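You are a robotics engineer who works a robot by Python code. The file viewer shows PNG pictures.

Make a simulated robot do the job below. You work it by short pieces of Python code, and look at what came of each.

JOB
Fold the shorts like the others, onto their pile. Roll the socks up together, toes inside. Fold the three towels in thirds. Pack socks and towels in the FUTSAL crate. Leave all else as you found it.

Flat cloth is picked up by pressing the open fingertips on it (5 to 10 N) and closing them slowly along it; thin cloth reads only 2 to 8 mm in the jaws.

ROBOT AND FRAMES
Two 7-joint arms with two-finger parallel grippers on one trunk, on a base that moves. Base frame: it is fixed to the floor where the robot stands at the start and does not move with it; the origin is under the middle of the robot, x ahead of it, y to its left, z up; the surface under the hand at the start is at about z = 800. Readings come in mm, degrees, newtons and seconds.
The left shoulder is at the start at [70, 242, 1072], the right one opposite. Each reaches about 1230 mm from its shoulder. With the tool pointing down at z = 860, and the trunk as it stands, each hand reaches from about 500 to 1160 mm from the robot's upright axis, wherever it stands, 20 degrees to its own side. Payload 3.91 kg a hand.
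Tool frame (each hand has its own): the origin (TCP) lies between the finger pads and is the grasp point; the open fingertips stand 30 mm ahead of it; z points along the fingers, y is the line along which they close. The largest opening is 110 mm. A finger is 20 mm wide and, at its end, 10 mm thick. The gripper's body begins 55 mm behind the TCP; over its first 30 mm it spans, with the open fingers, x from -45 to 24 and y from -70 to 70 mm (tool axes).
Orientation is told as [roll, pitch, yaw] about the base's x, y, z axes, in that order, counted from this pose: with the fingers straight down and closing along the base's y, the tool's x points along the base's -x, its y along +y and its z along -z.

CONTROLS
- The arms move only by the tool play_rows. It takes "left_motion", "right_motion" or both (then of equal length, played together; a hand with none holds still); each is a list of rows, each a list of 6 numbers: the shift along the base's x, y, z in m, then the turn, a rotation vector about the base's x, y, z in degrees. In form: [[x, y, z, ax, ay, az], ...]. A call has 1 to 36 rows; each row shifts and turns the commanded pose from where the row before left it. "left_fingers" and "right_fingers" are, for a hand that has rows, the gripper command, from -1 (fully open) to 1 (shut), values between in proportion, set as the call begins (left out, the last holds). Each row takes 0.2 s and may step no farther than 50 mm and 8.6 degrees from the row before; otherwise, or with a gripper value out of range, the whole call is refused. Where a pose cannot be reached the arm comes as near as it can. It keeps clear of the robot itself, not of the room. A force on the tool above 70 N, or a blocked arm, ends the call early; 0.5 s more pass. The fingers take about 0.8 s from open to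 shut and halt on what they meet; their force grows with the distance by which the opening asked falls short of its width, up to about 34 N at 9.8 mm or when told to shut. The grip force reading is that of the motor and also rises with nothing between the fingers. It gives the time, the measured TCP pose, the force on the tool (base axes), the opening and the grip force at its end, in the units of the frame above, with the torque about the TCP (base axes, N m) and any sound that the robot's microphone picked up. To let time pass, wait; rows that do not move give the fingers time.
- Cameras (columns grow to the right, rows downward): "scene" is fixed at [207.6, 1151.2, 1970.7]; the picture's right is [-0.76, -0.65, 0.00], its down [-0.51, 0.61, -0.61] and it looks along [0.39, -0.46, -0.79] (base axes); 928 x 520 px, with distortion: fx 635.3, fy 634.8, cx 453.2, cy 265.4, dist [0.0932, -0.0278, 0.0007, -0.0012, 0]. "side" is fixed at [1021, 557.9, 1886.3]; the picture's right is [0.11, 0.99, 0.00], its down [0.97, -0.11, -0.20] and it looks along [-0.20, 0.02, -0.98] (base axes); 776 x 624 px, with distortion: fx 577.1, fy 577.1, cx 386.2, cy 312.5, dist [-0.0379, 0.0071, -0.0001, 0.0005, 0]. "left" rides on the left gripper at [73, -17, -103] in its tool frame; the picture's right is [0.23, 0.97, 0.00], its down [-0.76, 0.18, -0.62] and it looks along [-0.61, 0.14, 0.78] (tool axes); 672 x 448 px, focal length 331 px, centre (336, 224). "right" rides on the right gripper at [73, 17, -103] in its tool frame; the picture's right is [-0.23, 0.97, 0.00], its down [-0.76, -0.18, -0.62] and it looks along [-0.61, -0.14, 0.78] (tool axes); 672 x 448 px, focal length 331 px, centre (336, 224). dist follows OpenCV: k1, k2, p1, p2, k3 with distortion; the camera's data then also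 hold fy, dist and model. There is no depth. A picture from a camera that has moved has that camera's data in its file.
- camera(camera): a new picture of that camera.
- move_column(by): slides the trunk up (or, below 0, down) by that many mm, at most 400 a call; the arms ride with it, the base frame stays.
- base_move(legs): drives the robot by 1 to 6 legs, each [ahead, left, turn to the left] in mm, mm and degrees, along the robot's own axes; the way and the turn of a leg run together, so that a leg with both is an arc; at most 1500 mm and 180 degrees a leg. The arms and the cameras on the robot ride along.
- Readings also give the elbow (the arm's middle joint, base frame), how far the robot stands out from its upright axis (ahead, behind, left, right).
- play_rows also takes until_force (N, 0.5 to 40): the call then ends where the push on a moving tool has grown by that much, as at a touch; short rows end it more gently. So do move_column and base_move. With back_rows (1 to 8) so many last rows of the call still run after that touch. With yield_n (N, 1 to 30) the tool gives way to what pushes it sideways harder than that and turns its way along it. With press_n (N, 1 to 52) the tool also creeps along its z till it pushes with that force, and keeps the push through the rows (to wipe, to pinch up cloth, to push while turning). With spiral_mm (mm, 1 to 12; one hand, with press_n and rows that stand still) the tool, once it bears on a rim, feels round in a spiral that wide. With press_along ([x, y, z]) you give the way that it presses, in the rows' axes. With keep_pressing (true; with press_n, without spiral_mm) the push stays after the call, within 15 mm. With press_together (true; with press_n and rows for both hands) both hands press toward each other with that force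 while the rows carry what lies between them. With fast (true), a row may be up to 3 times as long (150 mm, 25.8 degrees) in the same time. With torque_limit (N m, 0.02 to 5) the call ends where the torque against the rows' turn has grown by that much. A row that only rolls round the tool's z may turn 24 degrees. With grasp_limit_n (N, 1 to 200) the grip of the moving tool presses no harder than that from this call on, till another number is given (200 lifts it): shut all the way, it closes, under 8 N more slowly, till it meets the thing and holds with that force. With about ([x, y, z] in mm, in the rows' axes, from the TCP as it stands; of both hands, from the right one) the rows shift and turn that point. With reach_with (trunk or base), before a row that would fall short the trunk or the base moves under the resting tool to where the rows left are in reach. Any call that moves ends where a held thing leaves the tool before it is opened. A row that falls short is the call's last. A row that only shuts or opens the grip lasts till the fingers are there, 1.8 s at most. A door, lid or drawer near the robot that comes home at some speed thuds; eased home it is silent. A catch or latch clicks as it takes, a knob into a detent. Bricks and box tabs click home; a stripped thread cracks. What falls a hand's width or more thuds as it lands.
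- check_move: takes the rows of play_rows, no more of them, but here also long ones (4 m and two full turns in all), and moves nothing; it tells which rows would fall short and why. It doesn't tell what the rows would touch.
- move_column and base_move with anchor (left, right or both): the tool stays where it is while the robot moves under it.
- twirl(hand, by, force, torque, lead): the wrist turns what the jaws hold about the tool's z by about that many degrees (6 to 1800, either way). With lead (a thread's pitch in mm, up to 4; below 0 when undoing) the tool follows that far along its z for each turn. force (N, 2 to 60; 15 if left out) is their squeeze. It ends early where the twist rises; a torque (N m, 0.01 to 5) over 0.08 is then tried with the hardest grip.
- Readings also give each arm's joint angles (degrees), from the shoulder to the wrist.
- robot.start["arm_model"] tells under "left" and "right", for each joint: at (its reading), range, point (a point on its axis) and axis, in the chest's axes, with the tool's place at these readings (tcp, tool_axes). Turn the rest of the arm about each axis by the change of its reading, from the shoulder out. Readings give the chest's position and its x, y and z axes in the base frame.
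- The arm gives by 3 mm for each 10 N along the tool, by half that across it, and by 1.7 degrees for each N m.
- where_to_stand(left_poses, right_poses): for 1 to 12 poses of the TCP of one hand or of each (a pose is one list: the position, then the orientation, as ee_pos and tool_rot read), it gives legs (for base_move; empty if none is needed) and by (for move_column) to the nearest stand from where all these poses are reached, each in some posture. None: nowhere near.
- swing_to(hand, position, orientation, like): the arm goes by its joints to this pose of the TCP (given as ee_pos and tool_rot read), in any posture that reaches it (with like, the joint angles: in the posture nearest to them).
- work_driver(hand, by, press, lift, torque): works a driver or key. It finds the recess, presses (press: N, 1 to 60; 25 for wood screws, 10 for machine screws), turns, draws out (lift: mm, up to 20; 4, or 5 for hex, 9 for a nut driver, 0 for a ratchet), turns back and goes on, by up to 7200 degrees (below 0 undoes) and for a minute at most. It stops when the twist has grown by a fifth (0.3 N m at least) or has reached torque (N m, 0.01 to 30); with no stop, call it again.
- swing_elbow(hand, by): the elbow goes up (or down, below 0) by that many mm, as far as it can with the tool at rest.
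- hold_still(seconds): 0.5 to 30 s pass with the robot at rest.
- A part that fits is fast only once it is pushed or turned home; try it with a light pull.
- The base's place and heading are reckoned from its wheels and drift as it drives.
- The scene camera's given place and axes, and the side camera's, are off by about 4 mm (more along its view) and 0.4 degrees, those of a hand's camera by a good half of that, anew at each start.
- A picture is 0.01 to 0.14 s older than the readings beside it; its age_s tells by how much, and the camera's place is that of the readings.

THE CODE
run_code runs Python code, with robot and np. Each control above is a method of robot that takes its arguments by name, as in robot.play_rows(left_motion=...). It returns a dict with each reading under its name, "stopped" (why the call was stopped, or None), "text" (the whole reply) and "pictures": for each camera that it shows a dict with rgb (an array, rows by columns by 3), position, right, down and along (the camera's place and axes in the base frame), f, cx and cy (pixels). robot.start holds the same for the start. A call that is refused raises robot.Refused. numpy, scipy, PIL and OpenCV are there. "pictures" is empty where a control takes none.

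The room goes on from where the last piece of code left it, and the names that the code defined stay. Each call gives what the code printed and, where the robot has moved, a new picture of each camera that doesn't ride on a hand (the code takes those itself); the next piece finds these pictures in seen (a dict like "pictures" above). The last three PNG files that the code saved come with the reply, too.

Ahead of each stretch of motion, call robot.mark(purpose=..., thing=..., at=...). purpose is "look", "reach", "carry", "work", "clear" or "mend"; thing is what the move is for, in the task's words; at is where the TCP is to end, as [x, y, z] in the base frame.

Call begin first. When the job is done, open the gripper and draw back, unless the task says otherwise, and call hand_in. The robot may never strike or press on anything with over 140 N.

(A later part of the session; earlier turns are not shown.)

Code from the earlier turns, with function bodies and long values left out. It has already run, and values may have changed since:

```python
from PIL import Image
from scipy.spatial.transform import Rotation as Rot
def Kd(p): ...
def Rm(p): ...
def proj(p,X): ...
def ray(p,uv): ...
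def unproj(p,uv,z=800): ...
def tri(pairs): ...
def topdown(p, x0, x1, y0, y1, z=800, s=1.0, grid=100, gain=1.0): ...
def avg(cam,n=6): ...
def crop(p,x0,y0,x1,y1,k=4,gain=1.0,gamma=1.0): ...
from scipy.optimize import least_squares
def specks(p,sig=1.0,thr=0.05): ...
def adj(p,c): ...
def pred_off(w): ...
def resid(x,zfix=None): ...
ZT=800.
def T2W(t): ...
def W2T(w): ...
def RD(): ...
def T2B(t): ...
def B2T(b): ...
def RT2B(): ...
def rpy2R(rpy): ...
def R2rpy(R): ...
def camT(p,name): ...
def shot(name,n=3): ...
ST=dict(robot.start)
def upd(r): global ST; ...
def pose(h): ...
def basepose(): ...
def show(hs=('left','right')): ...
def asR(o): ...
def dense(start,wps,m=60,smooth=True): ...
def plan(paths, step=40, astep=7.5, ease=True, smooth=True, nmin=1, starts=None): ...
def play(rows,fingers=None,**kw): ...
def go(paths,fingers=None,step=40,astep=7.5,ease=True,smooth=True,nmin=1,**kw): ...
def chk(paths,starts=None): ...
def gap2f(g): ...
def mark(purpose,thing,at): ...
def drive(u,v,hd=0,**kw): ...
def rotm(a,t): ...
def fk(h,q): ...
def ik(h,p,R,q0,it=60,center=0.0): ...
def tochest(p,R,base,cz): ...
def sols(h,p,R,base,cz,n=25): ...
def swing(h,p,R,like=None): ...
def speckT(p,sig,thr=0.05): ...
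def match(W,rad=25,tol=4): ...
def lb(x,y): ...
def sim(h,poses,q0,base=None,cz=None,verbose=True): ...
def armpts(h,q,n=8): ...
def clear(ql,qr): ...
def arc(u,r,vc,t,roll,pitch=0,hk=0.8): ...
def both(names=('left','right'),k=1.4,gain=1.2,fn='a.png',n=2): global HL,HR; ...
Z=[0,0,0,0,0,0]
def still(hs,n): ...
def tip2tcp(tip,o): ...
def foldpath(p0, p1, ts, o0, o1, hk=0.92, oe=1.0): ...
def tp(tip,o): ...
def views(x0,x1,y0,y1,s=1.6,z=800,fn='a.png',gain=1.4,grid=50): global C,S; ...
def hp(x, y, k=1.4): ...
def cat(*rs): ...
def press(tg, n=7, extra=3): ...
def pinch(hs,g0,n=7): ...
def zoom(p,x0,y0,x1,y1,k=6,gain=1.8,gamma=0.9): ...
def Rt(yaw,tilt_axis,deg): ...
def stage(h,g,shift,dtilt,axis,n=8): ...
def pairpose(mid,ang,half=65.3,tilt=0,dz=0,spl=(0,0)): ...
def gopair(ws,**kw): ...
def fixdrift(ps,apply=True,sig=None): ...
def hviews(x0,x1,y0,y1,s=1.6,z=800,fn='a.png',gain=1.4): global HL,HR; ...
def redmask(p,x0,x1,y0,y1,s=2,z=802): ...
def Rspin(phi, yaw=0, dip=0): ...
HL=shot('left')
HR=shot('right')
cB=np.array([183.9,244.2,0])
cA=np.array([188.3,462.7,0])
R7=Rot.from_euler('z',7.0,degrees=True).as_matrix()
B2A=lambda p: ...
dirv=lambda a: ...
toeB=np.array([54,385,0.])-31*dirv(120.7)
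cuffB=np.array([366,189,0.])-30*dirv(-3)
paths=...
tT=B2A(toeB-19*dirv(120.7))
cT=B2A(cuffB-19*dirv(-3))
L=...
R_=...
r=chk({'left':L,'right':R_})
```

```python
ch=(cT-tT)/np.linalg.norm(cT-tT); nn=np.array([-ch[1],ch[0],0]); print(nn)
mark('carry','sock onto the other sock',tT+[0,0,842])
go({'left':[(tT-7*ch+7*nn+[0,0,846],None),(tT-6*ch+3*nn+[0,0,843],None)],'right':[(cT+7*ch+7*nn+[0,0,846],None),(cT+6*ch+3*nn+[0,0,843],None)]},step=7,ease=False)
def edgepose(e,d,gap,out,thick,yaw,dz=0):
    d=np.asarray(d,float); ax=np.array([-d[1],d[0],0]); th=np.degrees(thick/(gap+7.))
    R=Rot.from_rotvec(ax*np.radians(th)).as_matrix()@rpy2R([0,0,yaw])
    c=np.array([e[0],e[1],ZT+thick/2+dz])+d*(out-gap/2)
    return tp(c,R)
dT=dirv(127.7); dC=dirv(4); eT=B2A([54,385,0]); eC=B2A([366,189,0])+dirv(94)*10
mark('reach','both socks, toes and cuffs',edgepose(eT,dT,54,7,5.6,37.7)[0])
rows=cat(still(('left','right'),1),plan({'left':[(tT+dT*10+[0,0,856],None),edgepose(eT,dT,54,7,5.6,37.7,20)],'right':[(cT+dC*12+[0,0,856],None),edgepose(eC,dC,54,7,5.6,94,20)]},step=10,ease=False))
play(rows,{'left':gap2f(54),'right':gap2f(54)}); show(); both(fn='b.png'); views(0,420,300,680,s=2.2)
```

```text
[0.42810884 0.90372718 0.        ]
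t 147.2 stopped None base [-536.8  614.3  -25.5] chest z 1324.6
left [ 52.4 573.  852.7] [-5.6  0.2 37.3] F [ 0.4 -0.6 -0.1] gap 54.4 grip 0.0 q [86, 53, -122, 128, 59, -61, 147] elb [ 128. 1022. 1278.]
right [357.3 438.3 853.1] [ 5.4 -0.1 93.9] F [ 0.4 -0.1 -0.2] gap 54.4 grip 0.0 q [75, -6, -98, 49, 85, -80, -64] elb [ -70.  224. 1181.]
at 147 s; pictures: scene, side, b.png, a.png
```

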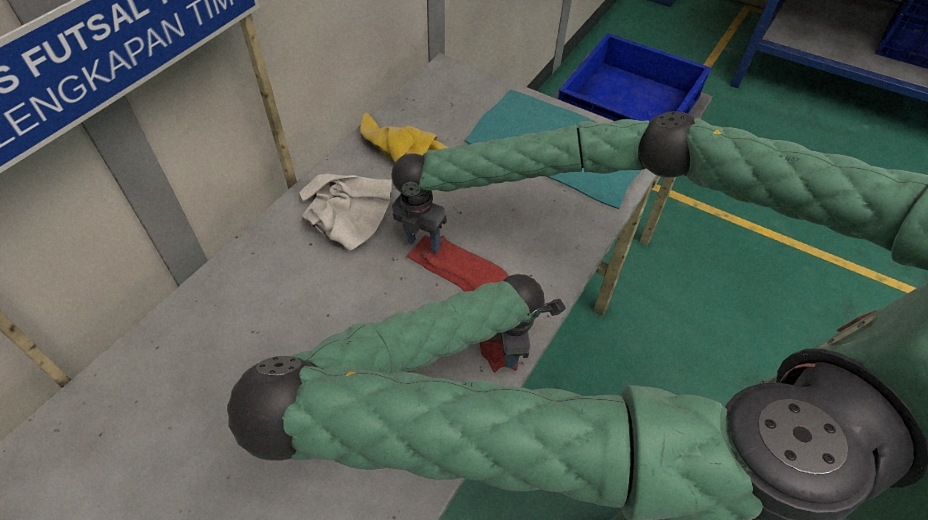

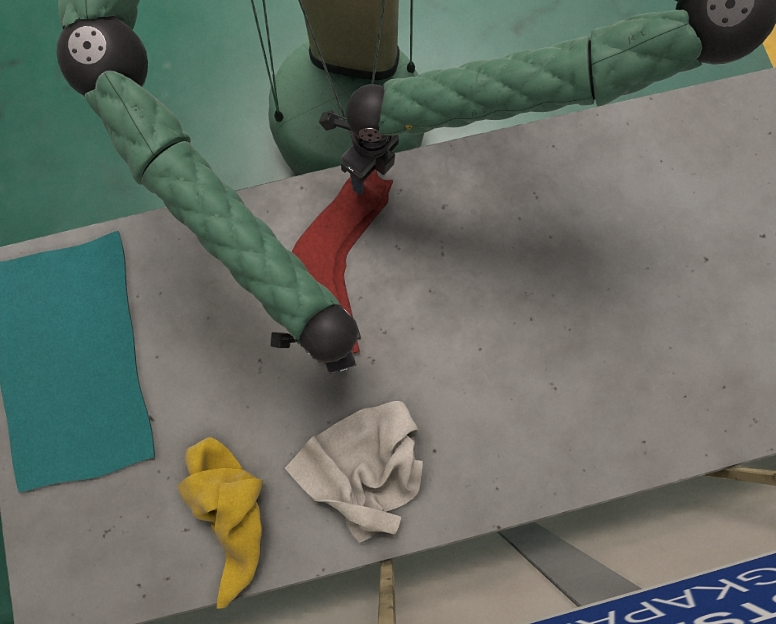

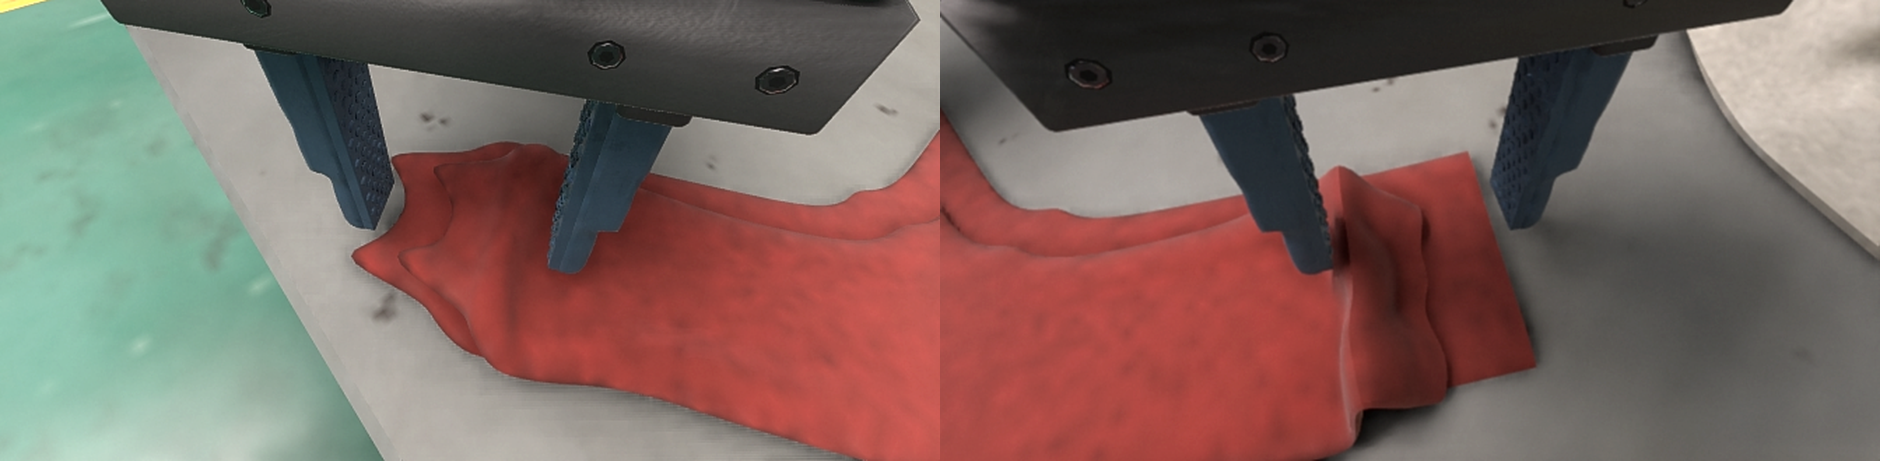

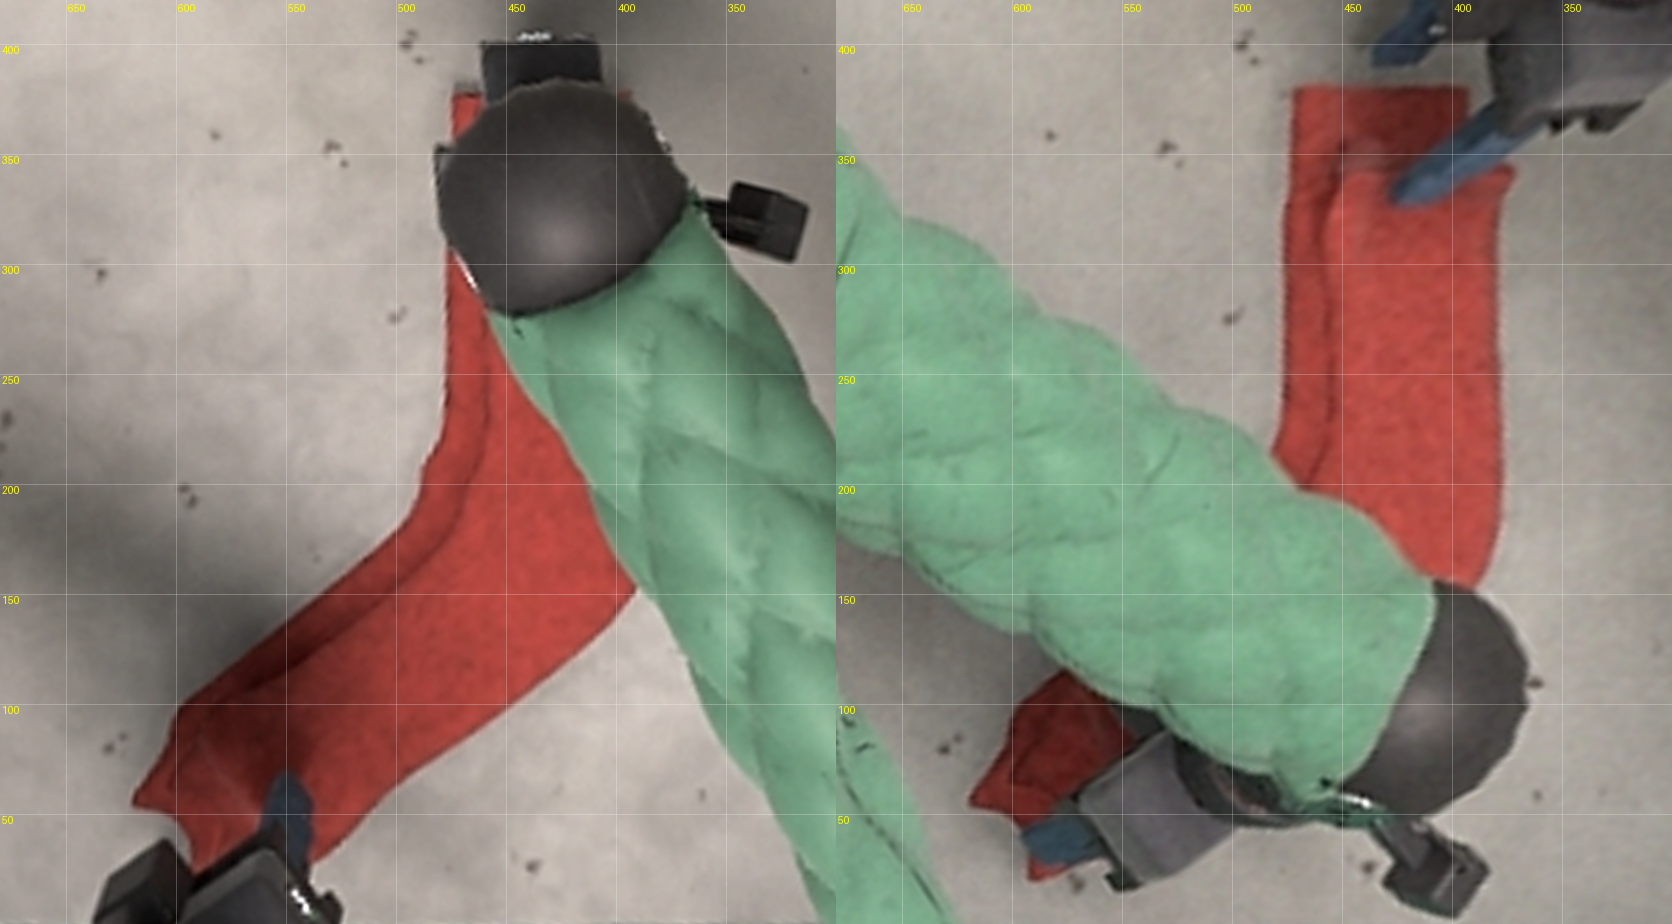

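```python
Image.fromarray(np.hstack([topdown(HL,0,140,500,640,s=6,z=802,gain=1.7,grid=10),topdown(HR,280,420,360,500,s=6,z=802,gain=1.7,grid=10)])).save('a.png')
```

```text
at 147 s; pictures: a.png
```

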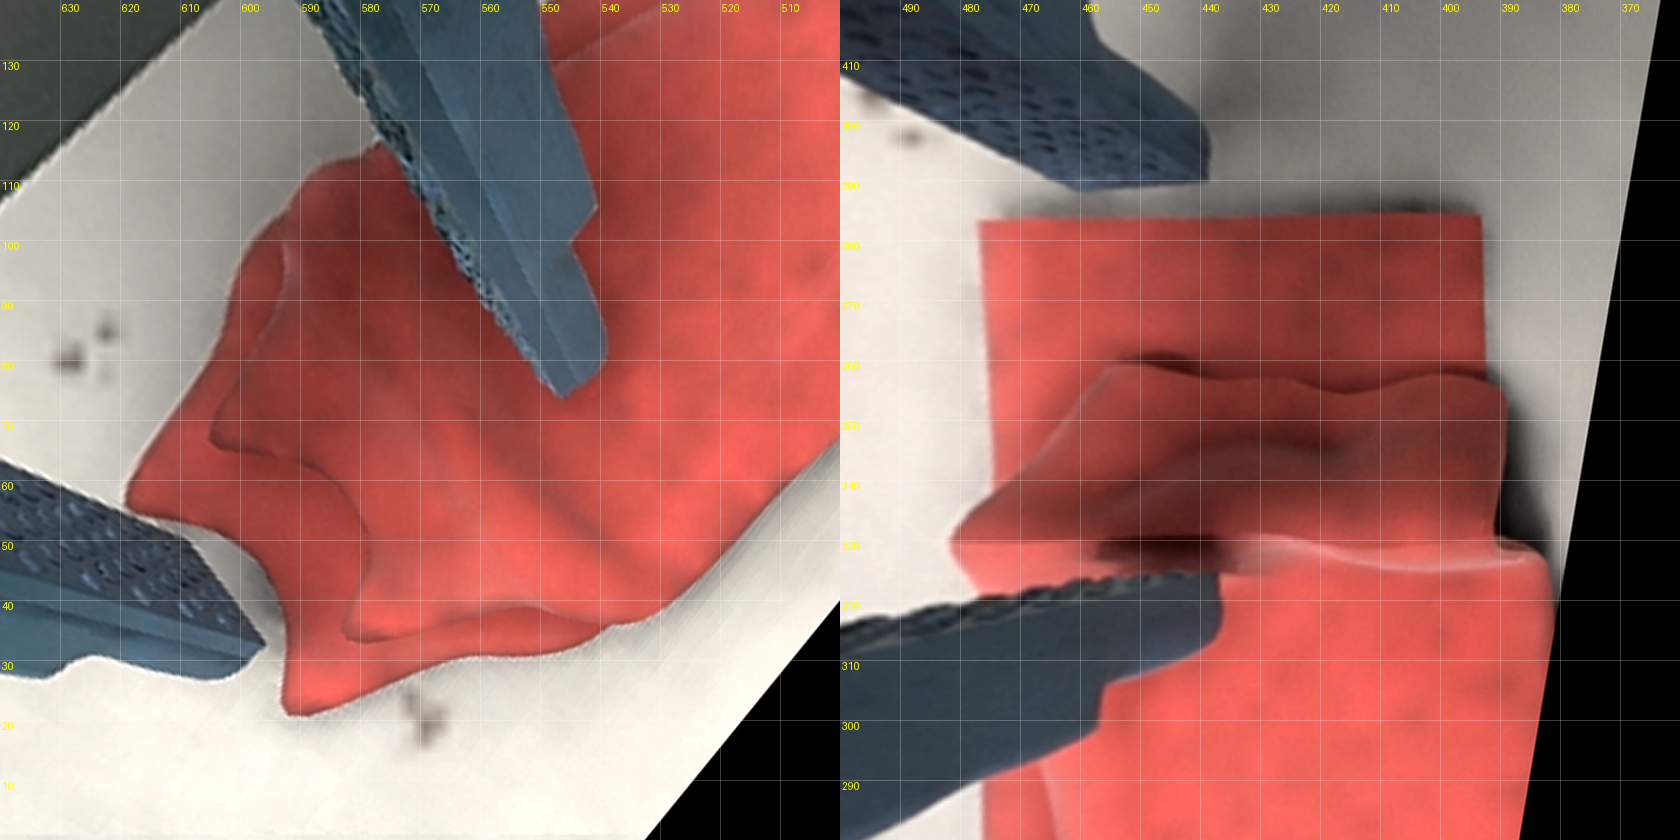

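```python
eT=np.array([44,596,0.]); eC=np.array([384,440,0.]); dC=dirv(2)
go({'left':[edgepose(eT,dT,58,8,5.6,37.7,9)],'right':[edgepose(eC,dC,66,6,5.6,92,10)]},{'left':gap2f(58),'right':gap2f(66)},step=8,ease=False)
press({'left':edgepose(eT,dT,58,8,5.6,37.7,2),'right':edgepose(eC,dC,66,6,5.6,92,2)},5,3); show()
def estage(spec,n=5,comp=0.8,thick=5.6):
    # spec {hand:(d,g_from,g_to)} ; g_to<=0 shuts
    rows={};f={}
    for h,(d,g0,g1) in spec.items():
        d=np.asarray(d,float); ax=np.array([-d[1],d[0],0]); g=g1 if g1>0 else 12
        dth=np.degrees(thick/(max(g,24)+7.)-thick/(g0+7.))*0.8
        sh=-d*(g0-g)/2*comp+d*30*np.radians(dth)
        rows[h]=np.array([np.r_[RT2B()@sh/1000,RT2B()@ax*dth],Z,Z]); f[h]=gap2f(g1) if g1>0 else 1
    return play(rows,f,press_n=n)
estage({'left':(dT,58,32),'right':(dC,66,36)}); show(); both(fn='b.png')
```

```text
t 149.2 stopped None base [-536.8  614.3  -25.4] chest z 1323.9
left [ 55.4 580.7 833. ] [-4.5  0.  37.9] F [-0.4 -0.7  6.4] gap 58.5 grip 0.1 q [84, 53, -122, 126, 58, -61, 146] elb [ 126. 1024. 1267.]
right [358.8 438.2 833.1] [ 4.2  0.  92. ] F [-1.1 -2.4  7.4] gap 66.2 grip 0.1 q [74, -6, -98, 47, 83, -78, -62] elb [ -72.  231. 1168.]
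t 150.2 stopped None base [-536.7  614.3  -25.4] chest z 1323.6
left [ 61.7 574.1 833.1] [-7.3  0.  37.8] F [0.7 0.3 1.4] gap 32.6 grip 0.1 q [83, 53, -121, 126, 56, -60, 147] elb [ 125. 1026. 1264.]
right [348.9 438.7 833.1] [ 6.7 -0.3 92. ] F [3.6 1.4 3.7] gap 36.6 grip 0.7 q [73, -6, -97, 48, 84, -80, -62] elb [ -74.  226. 1167.]
at 150 s; pictures: scene, side, b.png
```

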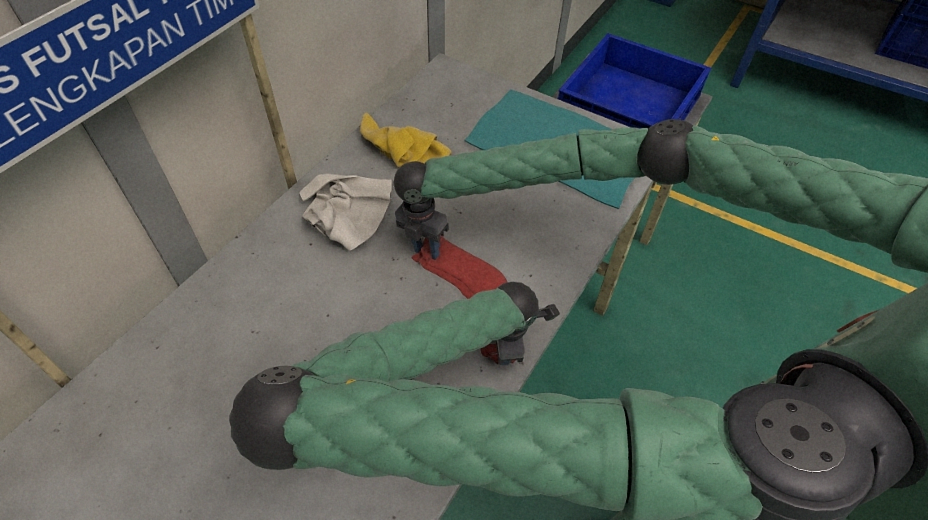

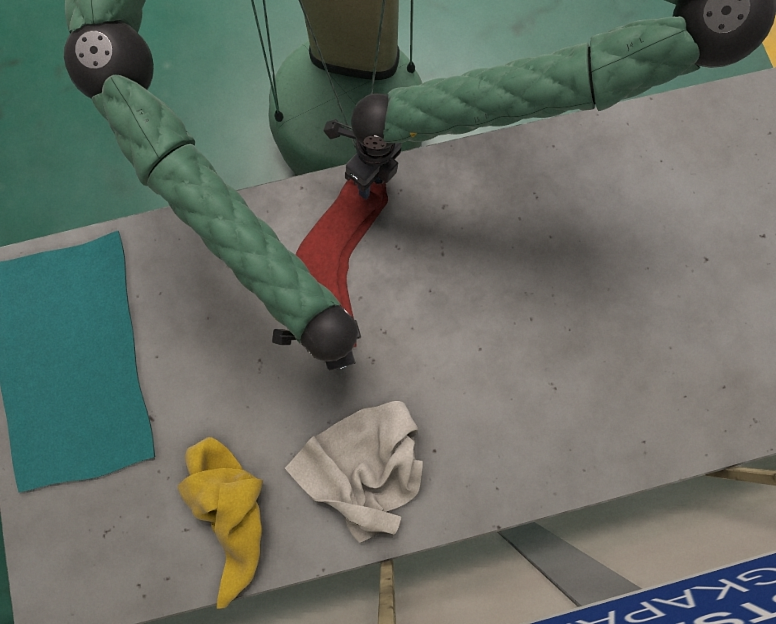

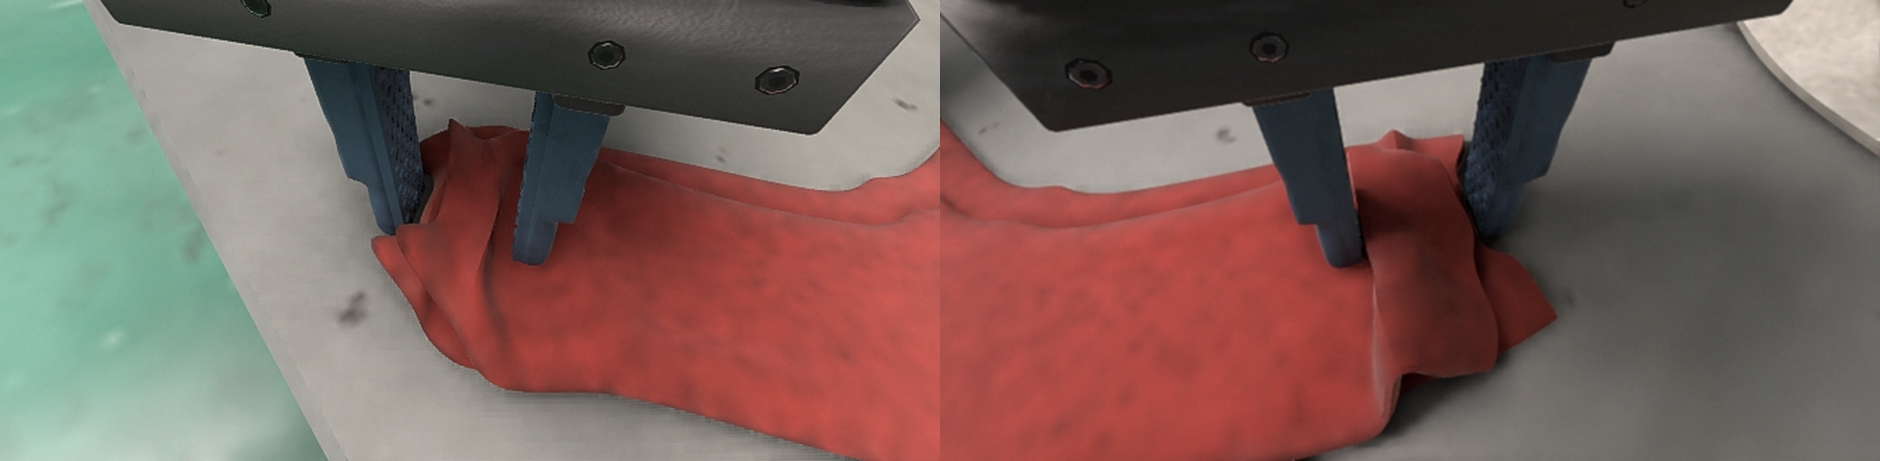

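```python
estage({'left':(dT,32,0),'right':(dC,36,0)},n=4,comp=0.6); show(); both(fn='b.png')
Image.fromarray(np.hstack([zoom(HL,240,30,440,260,4,1.8),zoom(HR,230,30,430,260,4,1.8)])).save('a.png')
```

```text
t 151.2 stopped None base [-536.8  614.3  -25.4] chest z 1323.7
left [ 64.3 569.7 833.1] [-9.   0.2 37.8] F [0.  0.2 3.9] gap 4.8 grip 33.6 q [83, 53, -121, 126, 54, -59, 148] elb [ 123. 1028. 1261.]
right [342.3 437.9 833.2] [ 9.2 -0.1 92.1] F [ 0.9 -0.3  3.3] gap 7.8 grip 34.0 q [73, -6, -97, 47, 85, -83, -63] elb [ -73.  230. 1166.]
at 151 s; pictures: scene, side, b.png, a.png
```

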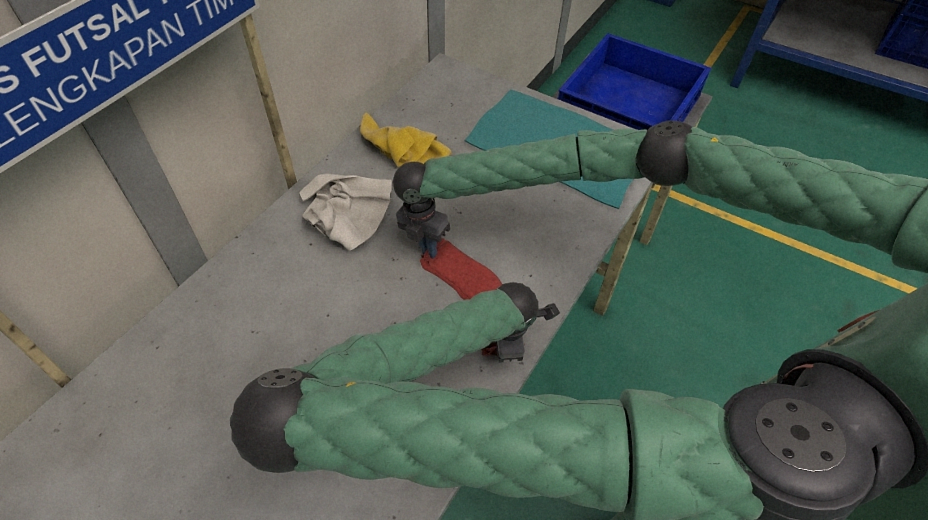

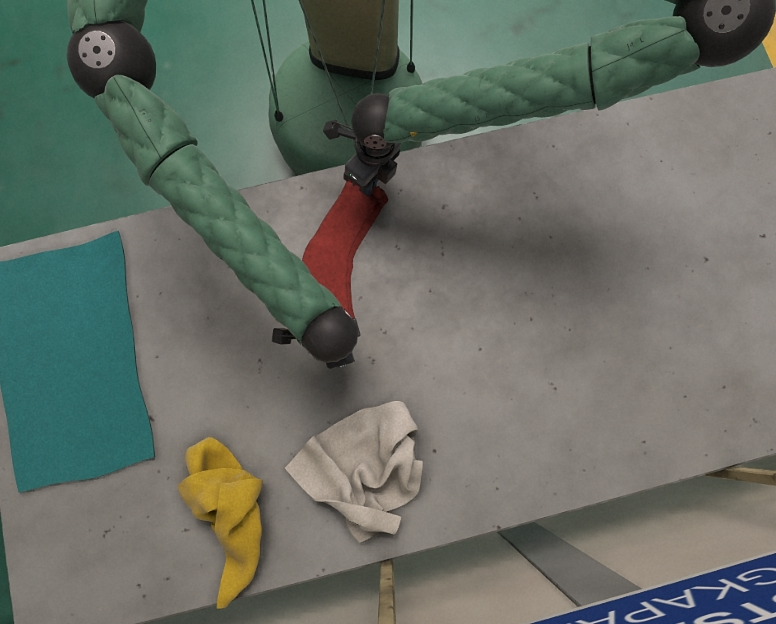

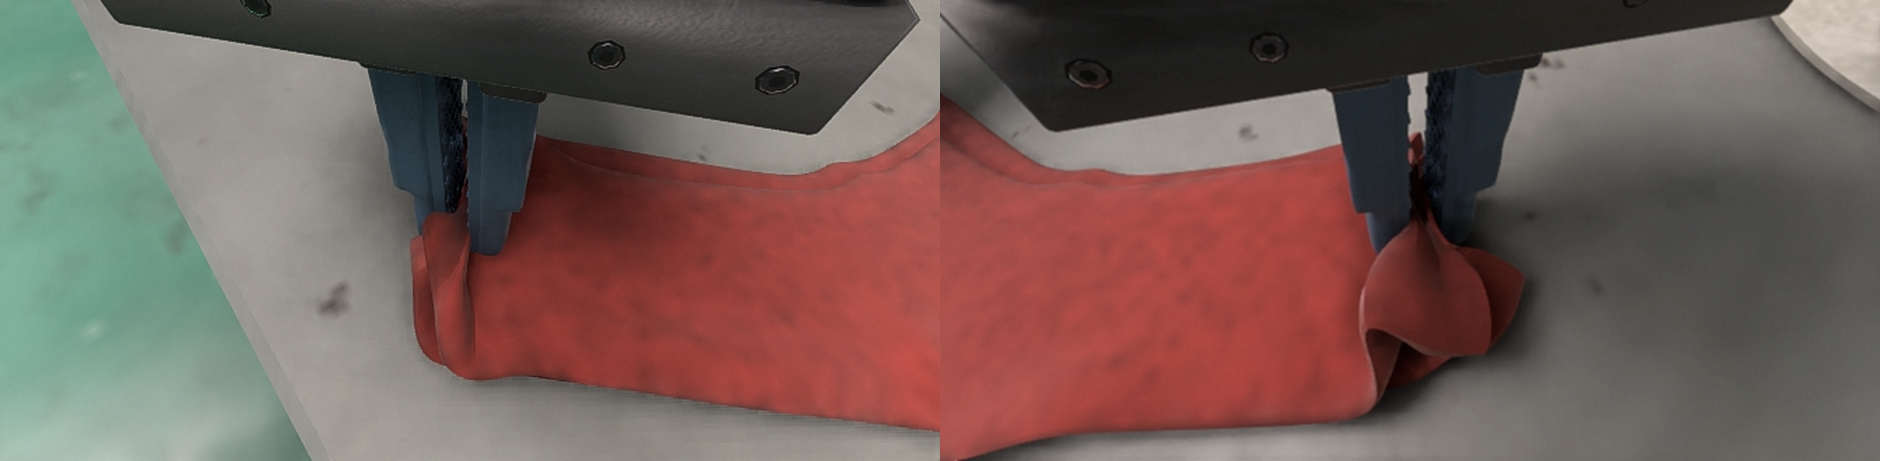

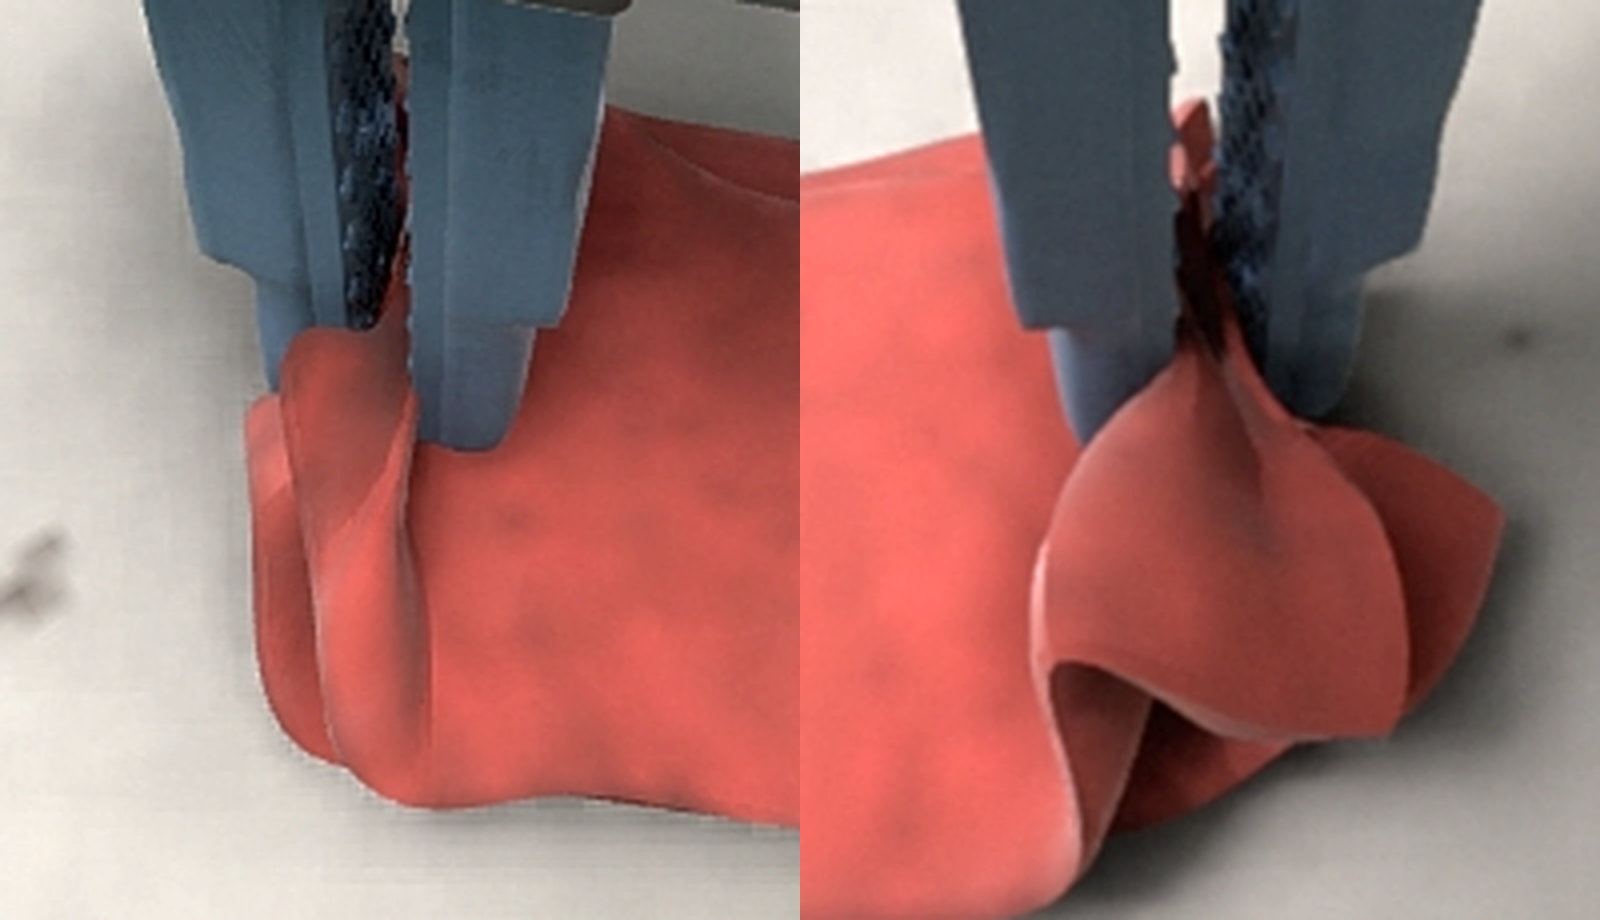

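```python
def sockpair(toe,ang,dist,z,yl,yr,tl=0):
    toe=np.array([toe[0],toe[1],z]); c=toe+dist*dirv(ang)
    return tp(toe,rpy2R([0,0,yl])),tp(c,rpy2R([0,0,yr]))
ws=[sockpair((68,566),-26,303,840,40,88),sockpair((62,555),-42,308,890,30,68),sockpair((50,535),-65,310,895,12,42),sockpair((45,522),-85,312,872,-5,21),sockpair((62,520),-86.5,314,830,-8,18),sockpair((73,520),-87,314,812,-8,18)]
r=chk({'left':[w[0] for w in ws],'right':[w[1] for w in ws]})
if 'every row' in r['text']:
    mark('carry','socks, along the front edge',ws[-1][0][0])
    gopair(ws,step=26,astep=6); show(); both(fn='b.png'); views(-60,240,100,620,s=1.7)
```

```text
every row is in reach
t 156.4 stopped None base [-536.8  614.3  -25.4] chest z 1324.1
left [ 73.2 520.  840.7] [ 0.   0.1 -8. ] F [ 0.5 -1.6  0.1] gap 4.4 grip 33.9 q [88, 44, -124, 120, 69, -61, 99] elb [ 156.  945. 1291.]
right [ 89.8 205.8 840.6] [-0.2 -0.1 17.9] F [ 0.2  1.3 -0.4] gap 7.0 grip 34.0 q [71, 36, -96, 100, 71, -76, 24] elb [-305.  -81. 1173.]
at 157 s; pictures: scene, side, b.png, a.png
```

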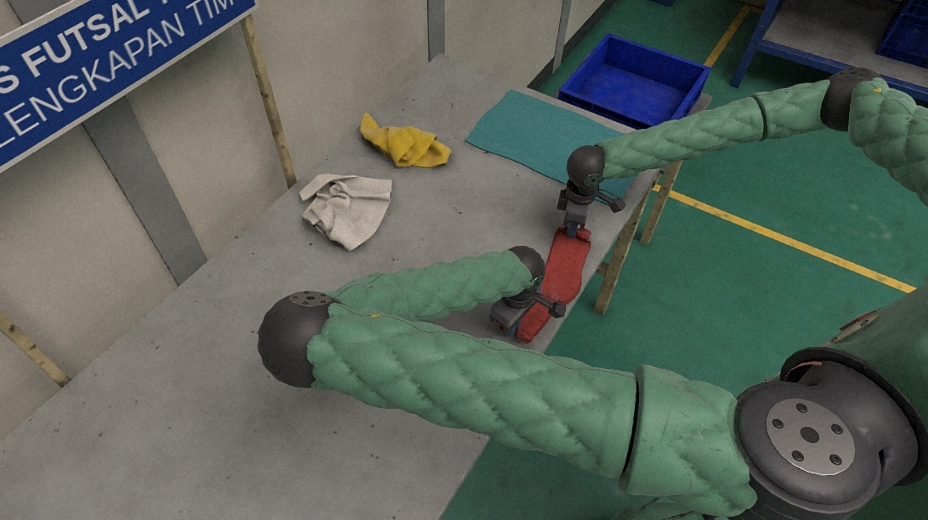

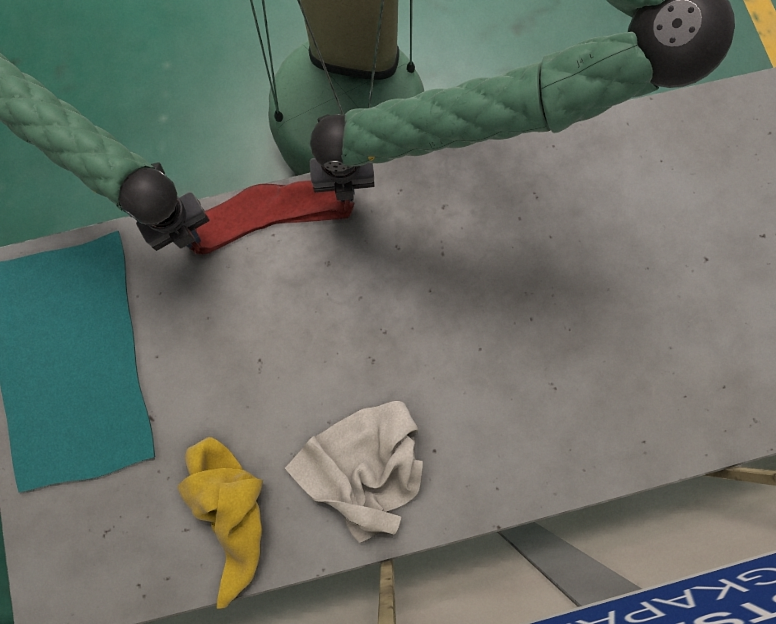

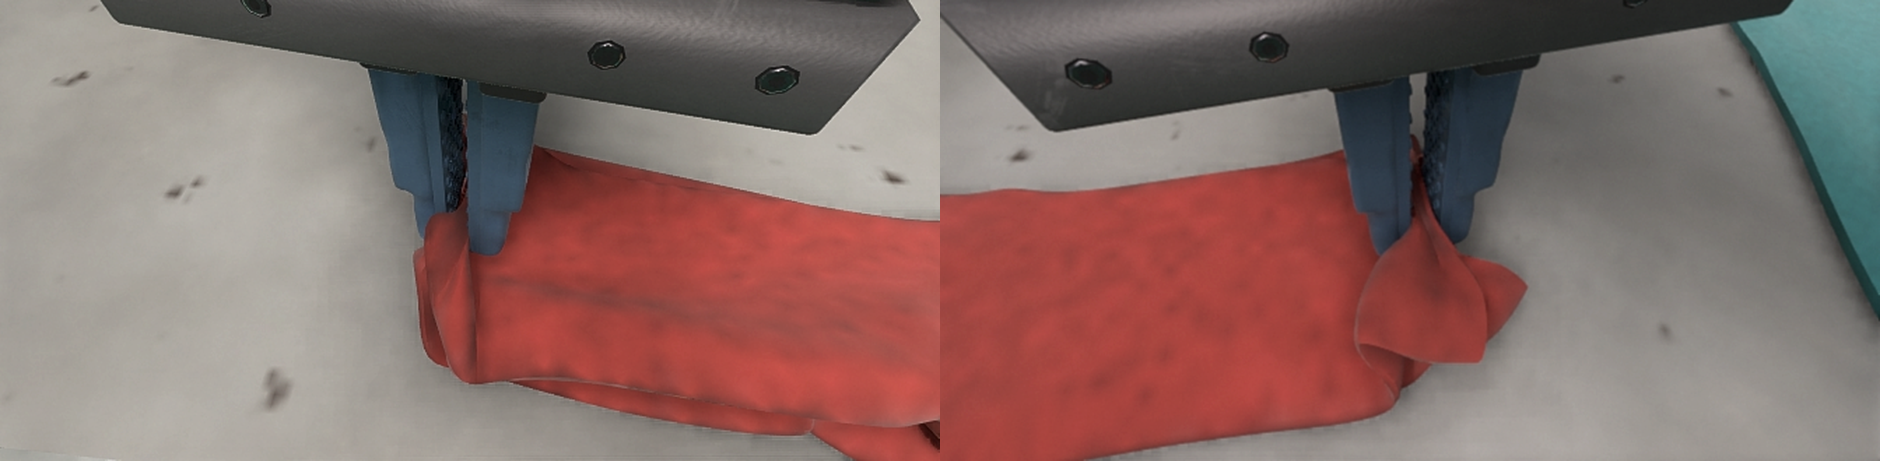

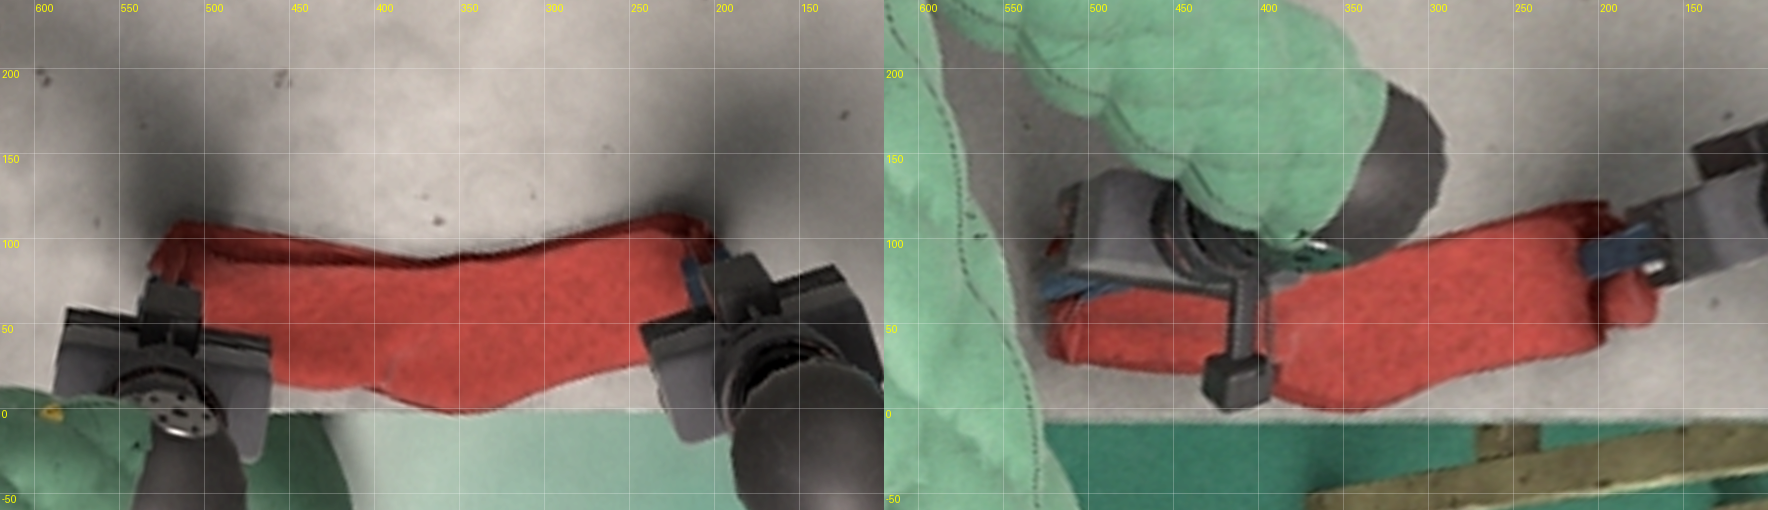

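```python
def spinsol(p,phi,base,cz,yaw=0,dip=0,q5=-155,free='dip'):
    # q6=0 posture; lets the dip give way
    def f(x):
        q=np.r_[x[:4],q5,0,x[4]]; pc,Rc=tochest(p,Rspin(phi,yaw,x[5]),base,cz); t,R,_,_=fk('right',q)
        return np.r_[(t-pc),Rot.from_matrix(R@Rc.T).as_rotvec()*300]
    s=least_squares(f,[-5,15,-24,105,-160,0]); q=np.r_[s.x[:4],q5,0,s.x[4]]
    return q,s.x[5],np.abs(s.fun).max(),fk('right',q)[2][3]+[0,0,cz]
for base in ([-537,780,-25.4],[-537,830,-25.4],[-560,850,-25.4]):
    for cz in (1360,1400):
        q,dip,e,el=spinsol([44,470,850],-155,base,cz); print(base,cz,q.round(),round(dip,1),round(e,2),el.round())
base=[-537,830,-25.4]
q1,dip,e,el=spinsol([-130,470,960],-155,base,1400); print(q1.round(),dip,el)
o=sim('right',[([-60,400,1000],[0,0,10])],ST['right_joint angles'],base=base,cz=1400); q0=o[0][0]
Rb=Rot.from_euler('z',base[2],degrees=True).as_matrix()
for t in np.linspace(0,1,8):
    p,R,pts,_=fk('right',q0+(q1-q0)*t); print((Rb@(p+[14,5,0])+[base[0],base[1],1400]).round(),(Rb@R[:,2]).round(2))
sim('left',[([135,232,833],[0,0,30]),([90,200,845],[0,0,10]),([65,400,950],[0,0,0]),([65,520,870],[-30,0,0])],ST['left_joint angles'],base=base,cz=1400);
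```

```text
[-537, 780, -25.4] 1360 [  -9.   10.  -23.  107. -155.    0. -174.] -5.1 0.0 [  19. -328.  826.]
[-537, 780, -25.4] 1400 [  -9.   11.  -24.  104. -155.    0. -174.] -1.7 0.0 [  19. -328.  866.]
[-537, 830, -25.4] 1360 [  -7.   15.  -23.  106. -155.    0. -169.] -4.4 0.0 [  39. -370.  833.]
[-537, 830, -25.4] 1400 [  -7.   15.  -23.  103. -155.    0. -169.] -1.1 0.0 [  39. -370.  873.]
[-560, 850, -25.4] 1360 [  -4.   16.  -23.  104. -155.    0. -167.] -4.3 0.0 [  68. -378.  834.]
[-560, 850, -25.4] 1400 [  -4.   16.  -24.  100. -155.    0. -167.] -1.0 0.0 [  68. -378.  874.]
[ -25.   23.  -15.  127. -155.    0. -167.] -5.589876846595103 [-118.21478202 -443.95539251  928.98179494]
r [ -60  400 1000] q [ 71  51 -94 121  71 -81  36] err 0.0 0.0 margin 23 j 4 elb [ 412. -643. 1282.]
[ -60.  400. 1000.] [ 0.  0. -1.]
[ 27. 446. 991.] [ 0.5  -0.02 -0.87]
[  80.  484. 1027.] [ 0.86 -0.01 -0.51]
[  84.  503. 1078.] [ 1.   -0.02 -0.09]
[  48.  507. 1111.] [ 0.97 -0.03  0.25]
[  -5.  507. 1105.] [0.91 0.01 0.42]
[ -61.  501. 1052.] [0.93 0.06 0.36]
[-130.  470.  960.] [ 1.  -0.   0.1]
l [135 232 833] q [ 67 -11 -98  39  78 -71 109] err 0.1 0.0 margin 12 j 2 elb [ 544.  101. 1194.]
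l [ 90 200 845] q [ 64 -14 -91  40  70 -74  92] err 0.1 0.0 margin 9 j 2 elb [ 529.   73. 1181.]
l [ 65 400 950] q [ 70  14 -92  89  71 -82 102] err 0.0 0.0 margin 33 j 6 elb [ 563.  336. 1218.]
l [ 65 520 870] q [ 52  34 -84 105  52 -53  98] err 0.0 0.0 margin 39 j 4 elb [ 434.  515. 1120.]
at 157 s; pictures: none, as the robot has not moved
```

```python
mark('clear','socks, cuffs',[-40,190,900])
go({'left':[([72,505,841],[0,0,-10])],'right':[([128,222,839],[0,0,32])]},step=12)
rows=cat(still(('right',),2),plan({'right':[([130,218,875],None),([60,200,915],[0,0,20]),([-50,190,920],[0,0,5])]},step=35))
play(rows,{'right':gap2f(44)}); show()
views(-60,300,100,620,s=1.7,fn='b.png')
mark('work','socks, lift the toes',[72,505,921])
upd(robot.move_column(by=80)); show()
views(-60,300,100,620,s=1.7); both(('left',),fn='c.png')
```

```text
t 162.5 stopped None base [-536.8  614.3  -25.4] chest z 1324.5
left [ 71.4 504.  841.5] [ -0.2  -0.3 -10.1] F [-0.1 -0.5  0.2] gap 4.4 grip 34.4 q [88, 42, -123, 119, 69, -61, 98] elb [ 160.  930. 1290.]
right [-51.3 189.3 919.7] [0.1 0.3 5.2] F [ 0.3  0.4 -0.5] gap 44.0 grip 0.1 q [74, 50, -96, 121, 71, -80, 42] elb [-417. -143. 1215.]
t 164.0 stopped None base [-536.8  614.3  -25.4] chest z 1405.6
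left [ 71.8 504.  920.2] [ -0.2  -0.3 -10.1] F [ 0.2 -0.1 -0.1] gap 4.4 grip 33.6 q [88, 42, -123, 119, 69, -61, 98] elb [ 160.  929. 1370.]
right [-50.7 189.4 999.3] [0.1 0.3 5.2] F [ 0.5  0.3 -0.3] gap 44.0 grip 0.1 q [74, 50, -96, 121, 71, -80, 42] elb [-416. -143. 1296.]
at 164 s; pictures: scene, side, b.png, a.png, c.png
```

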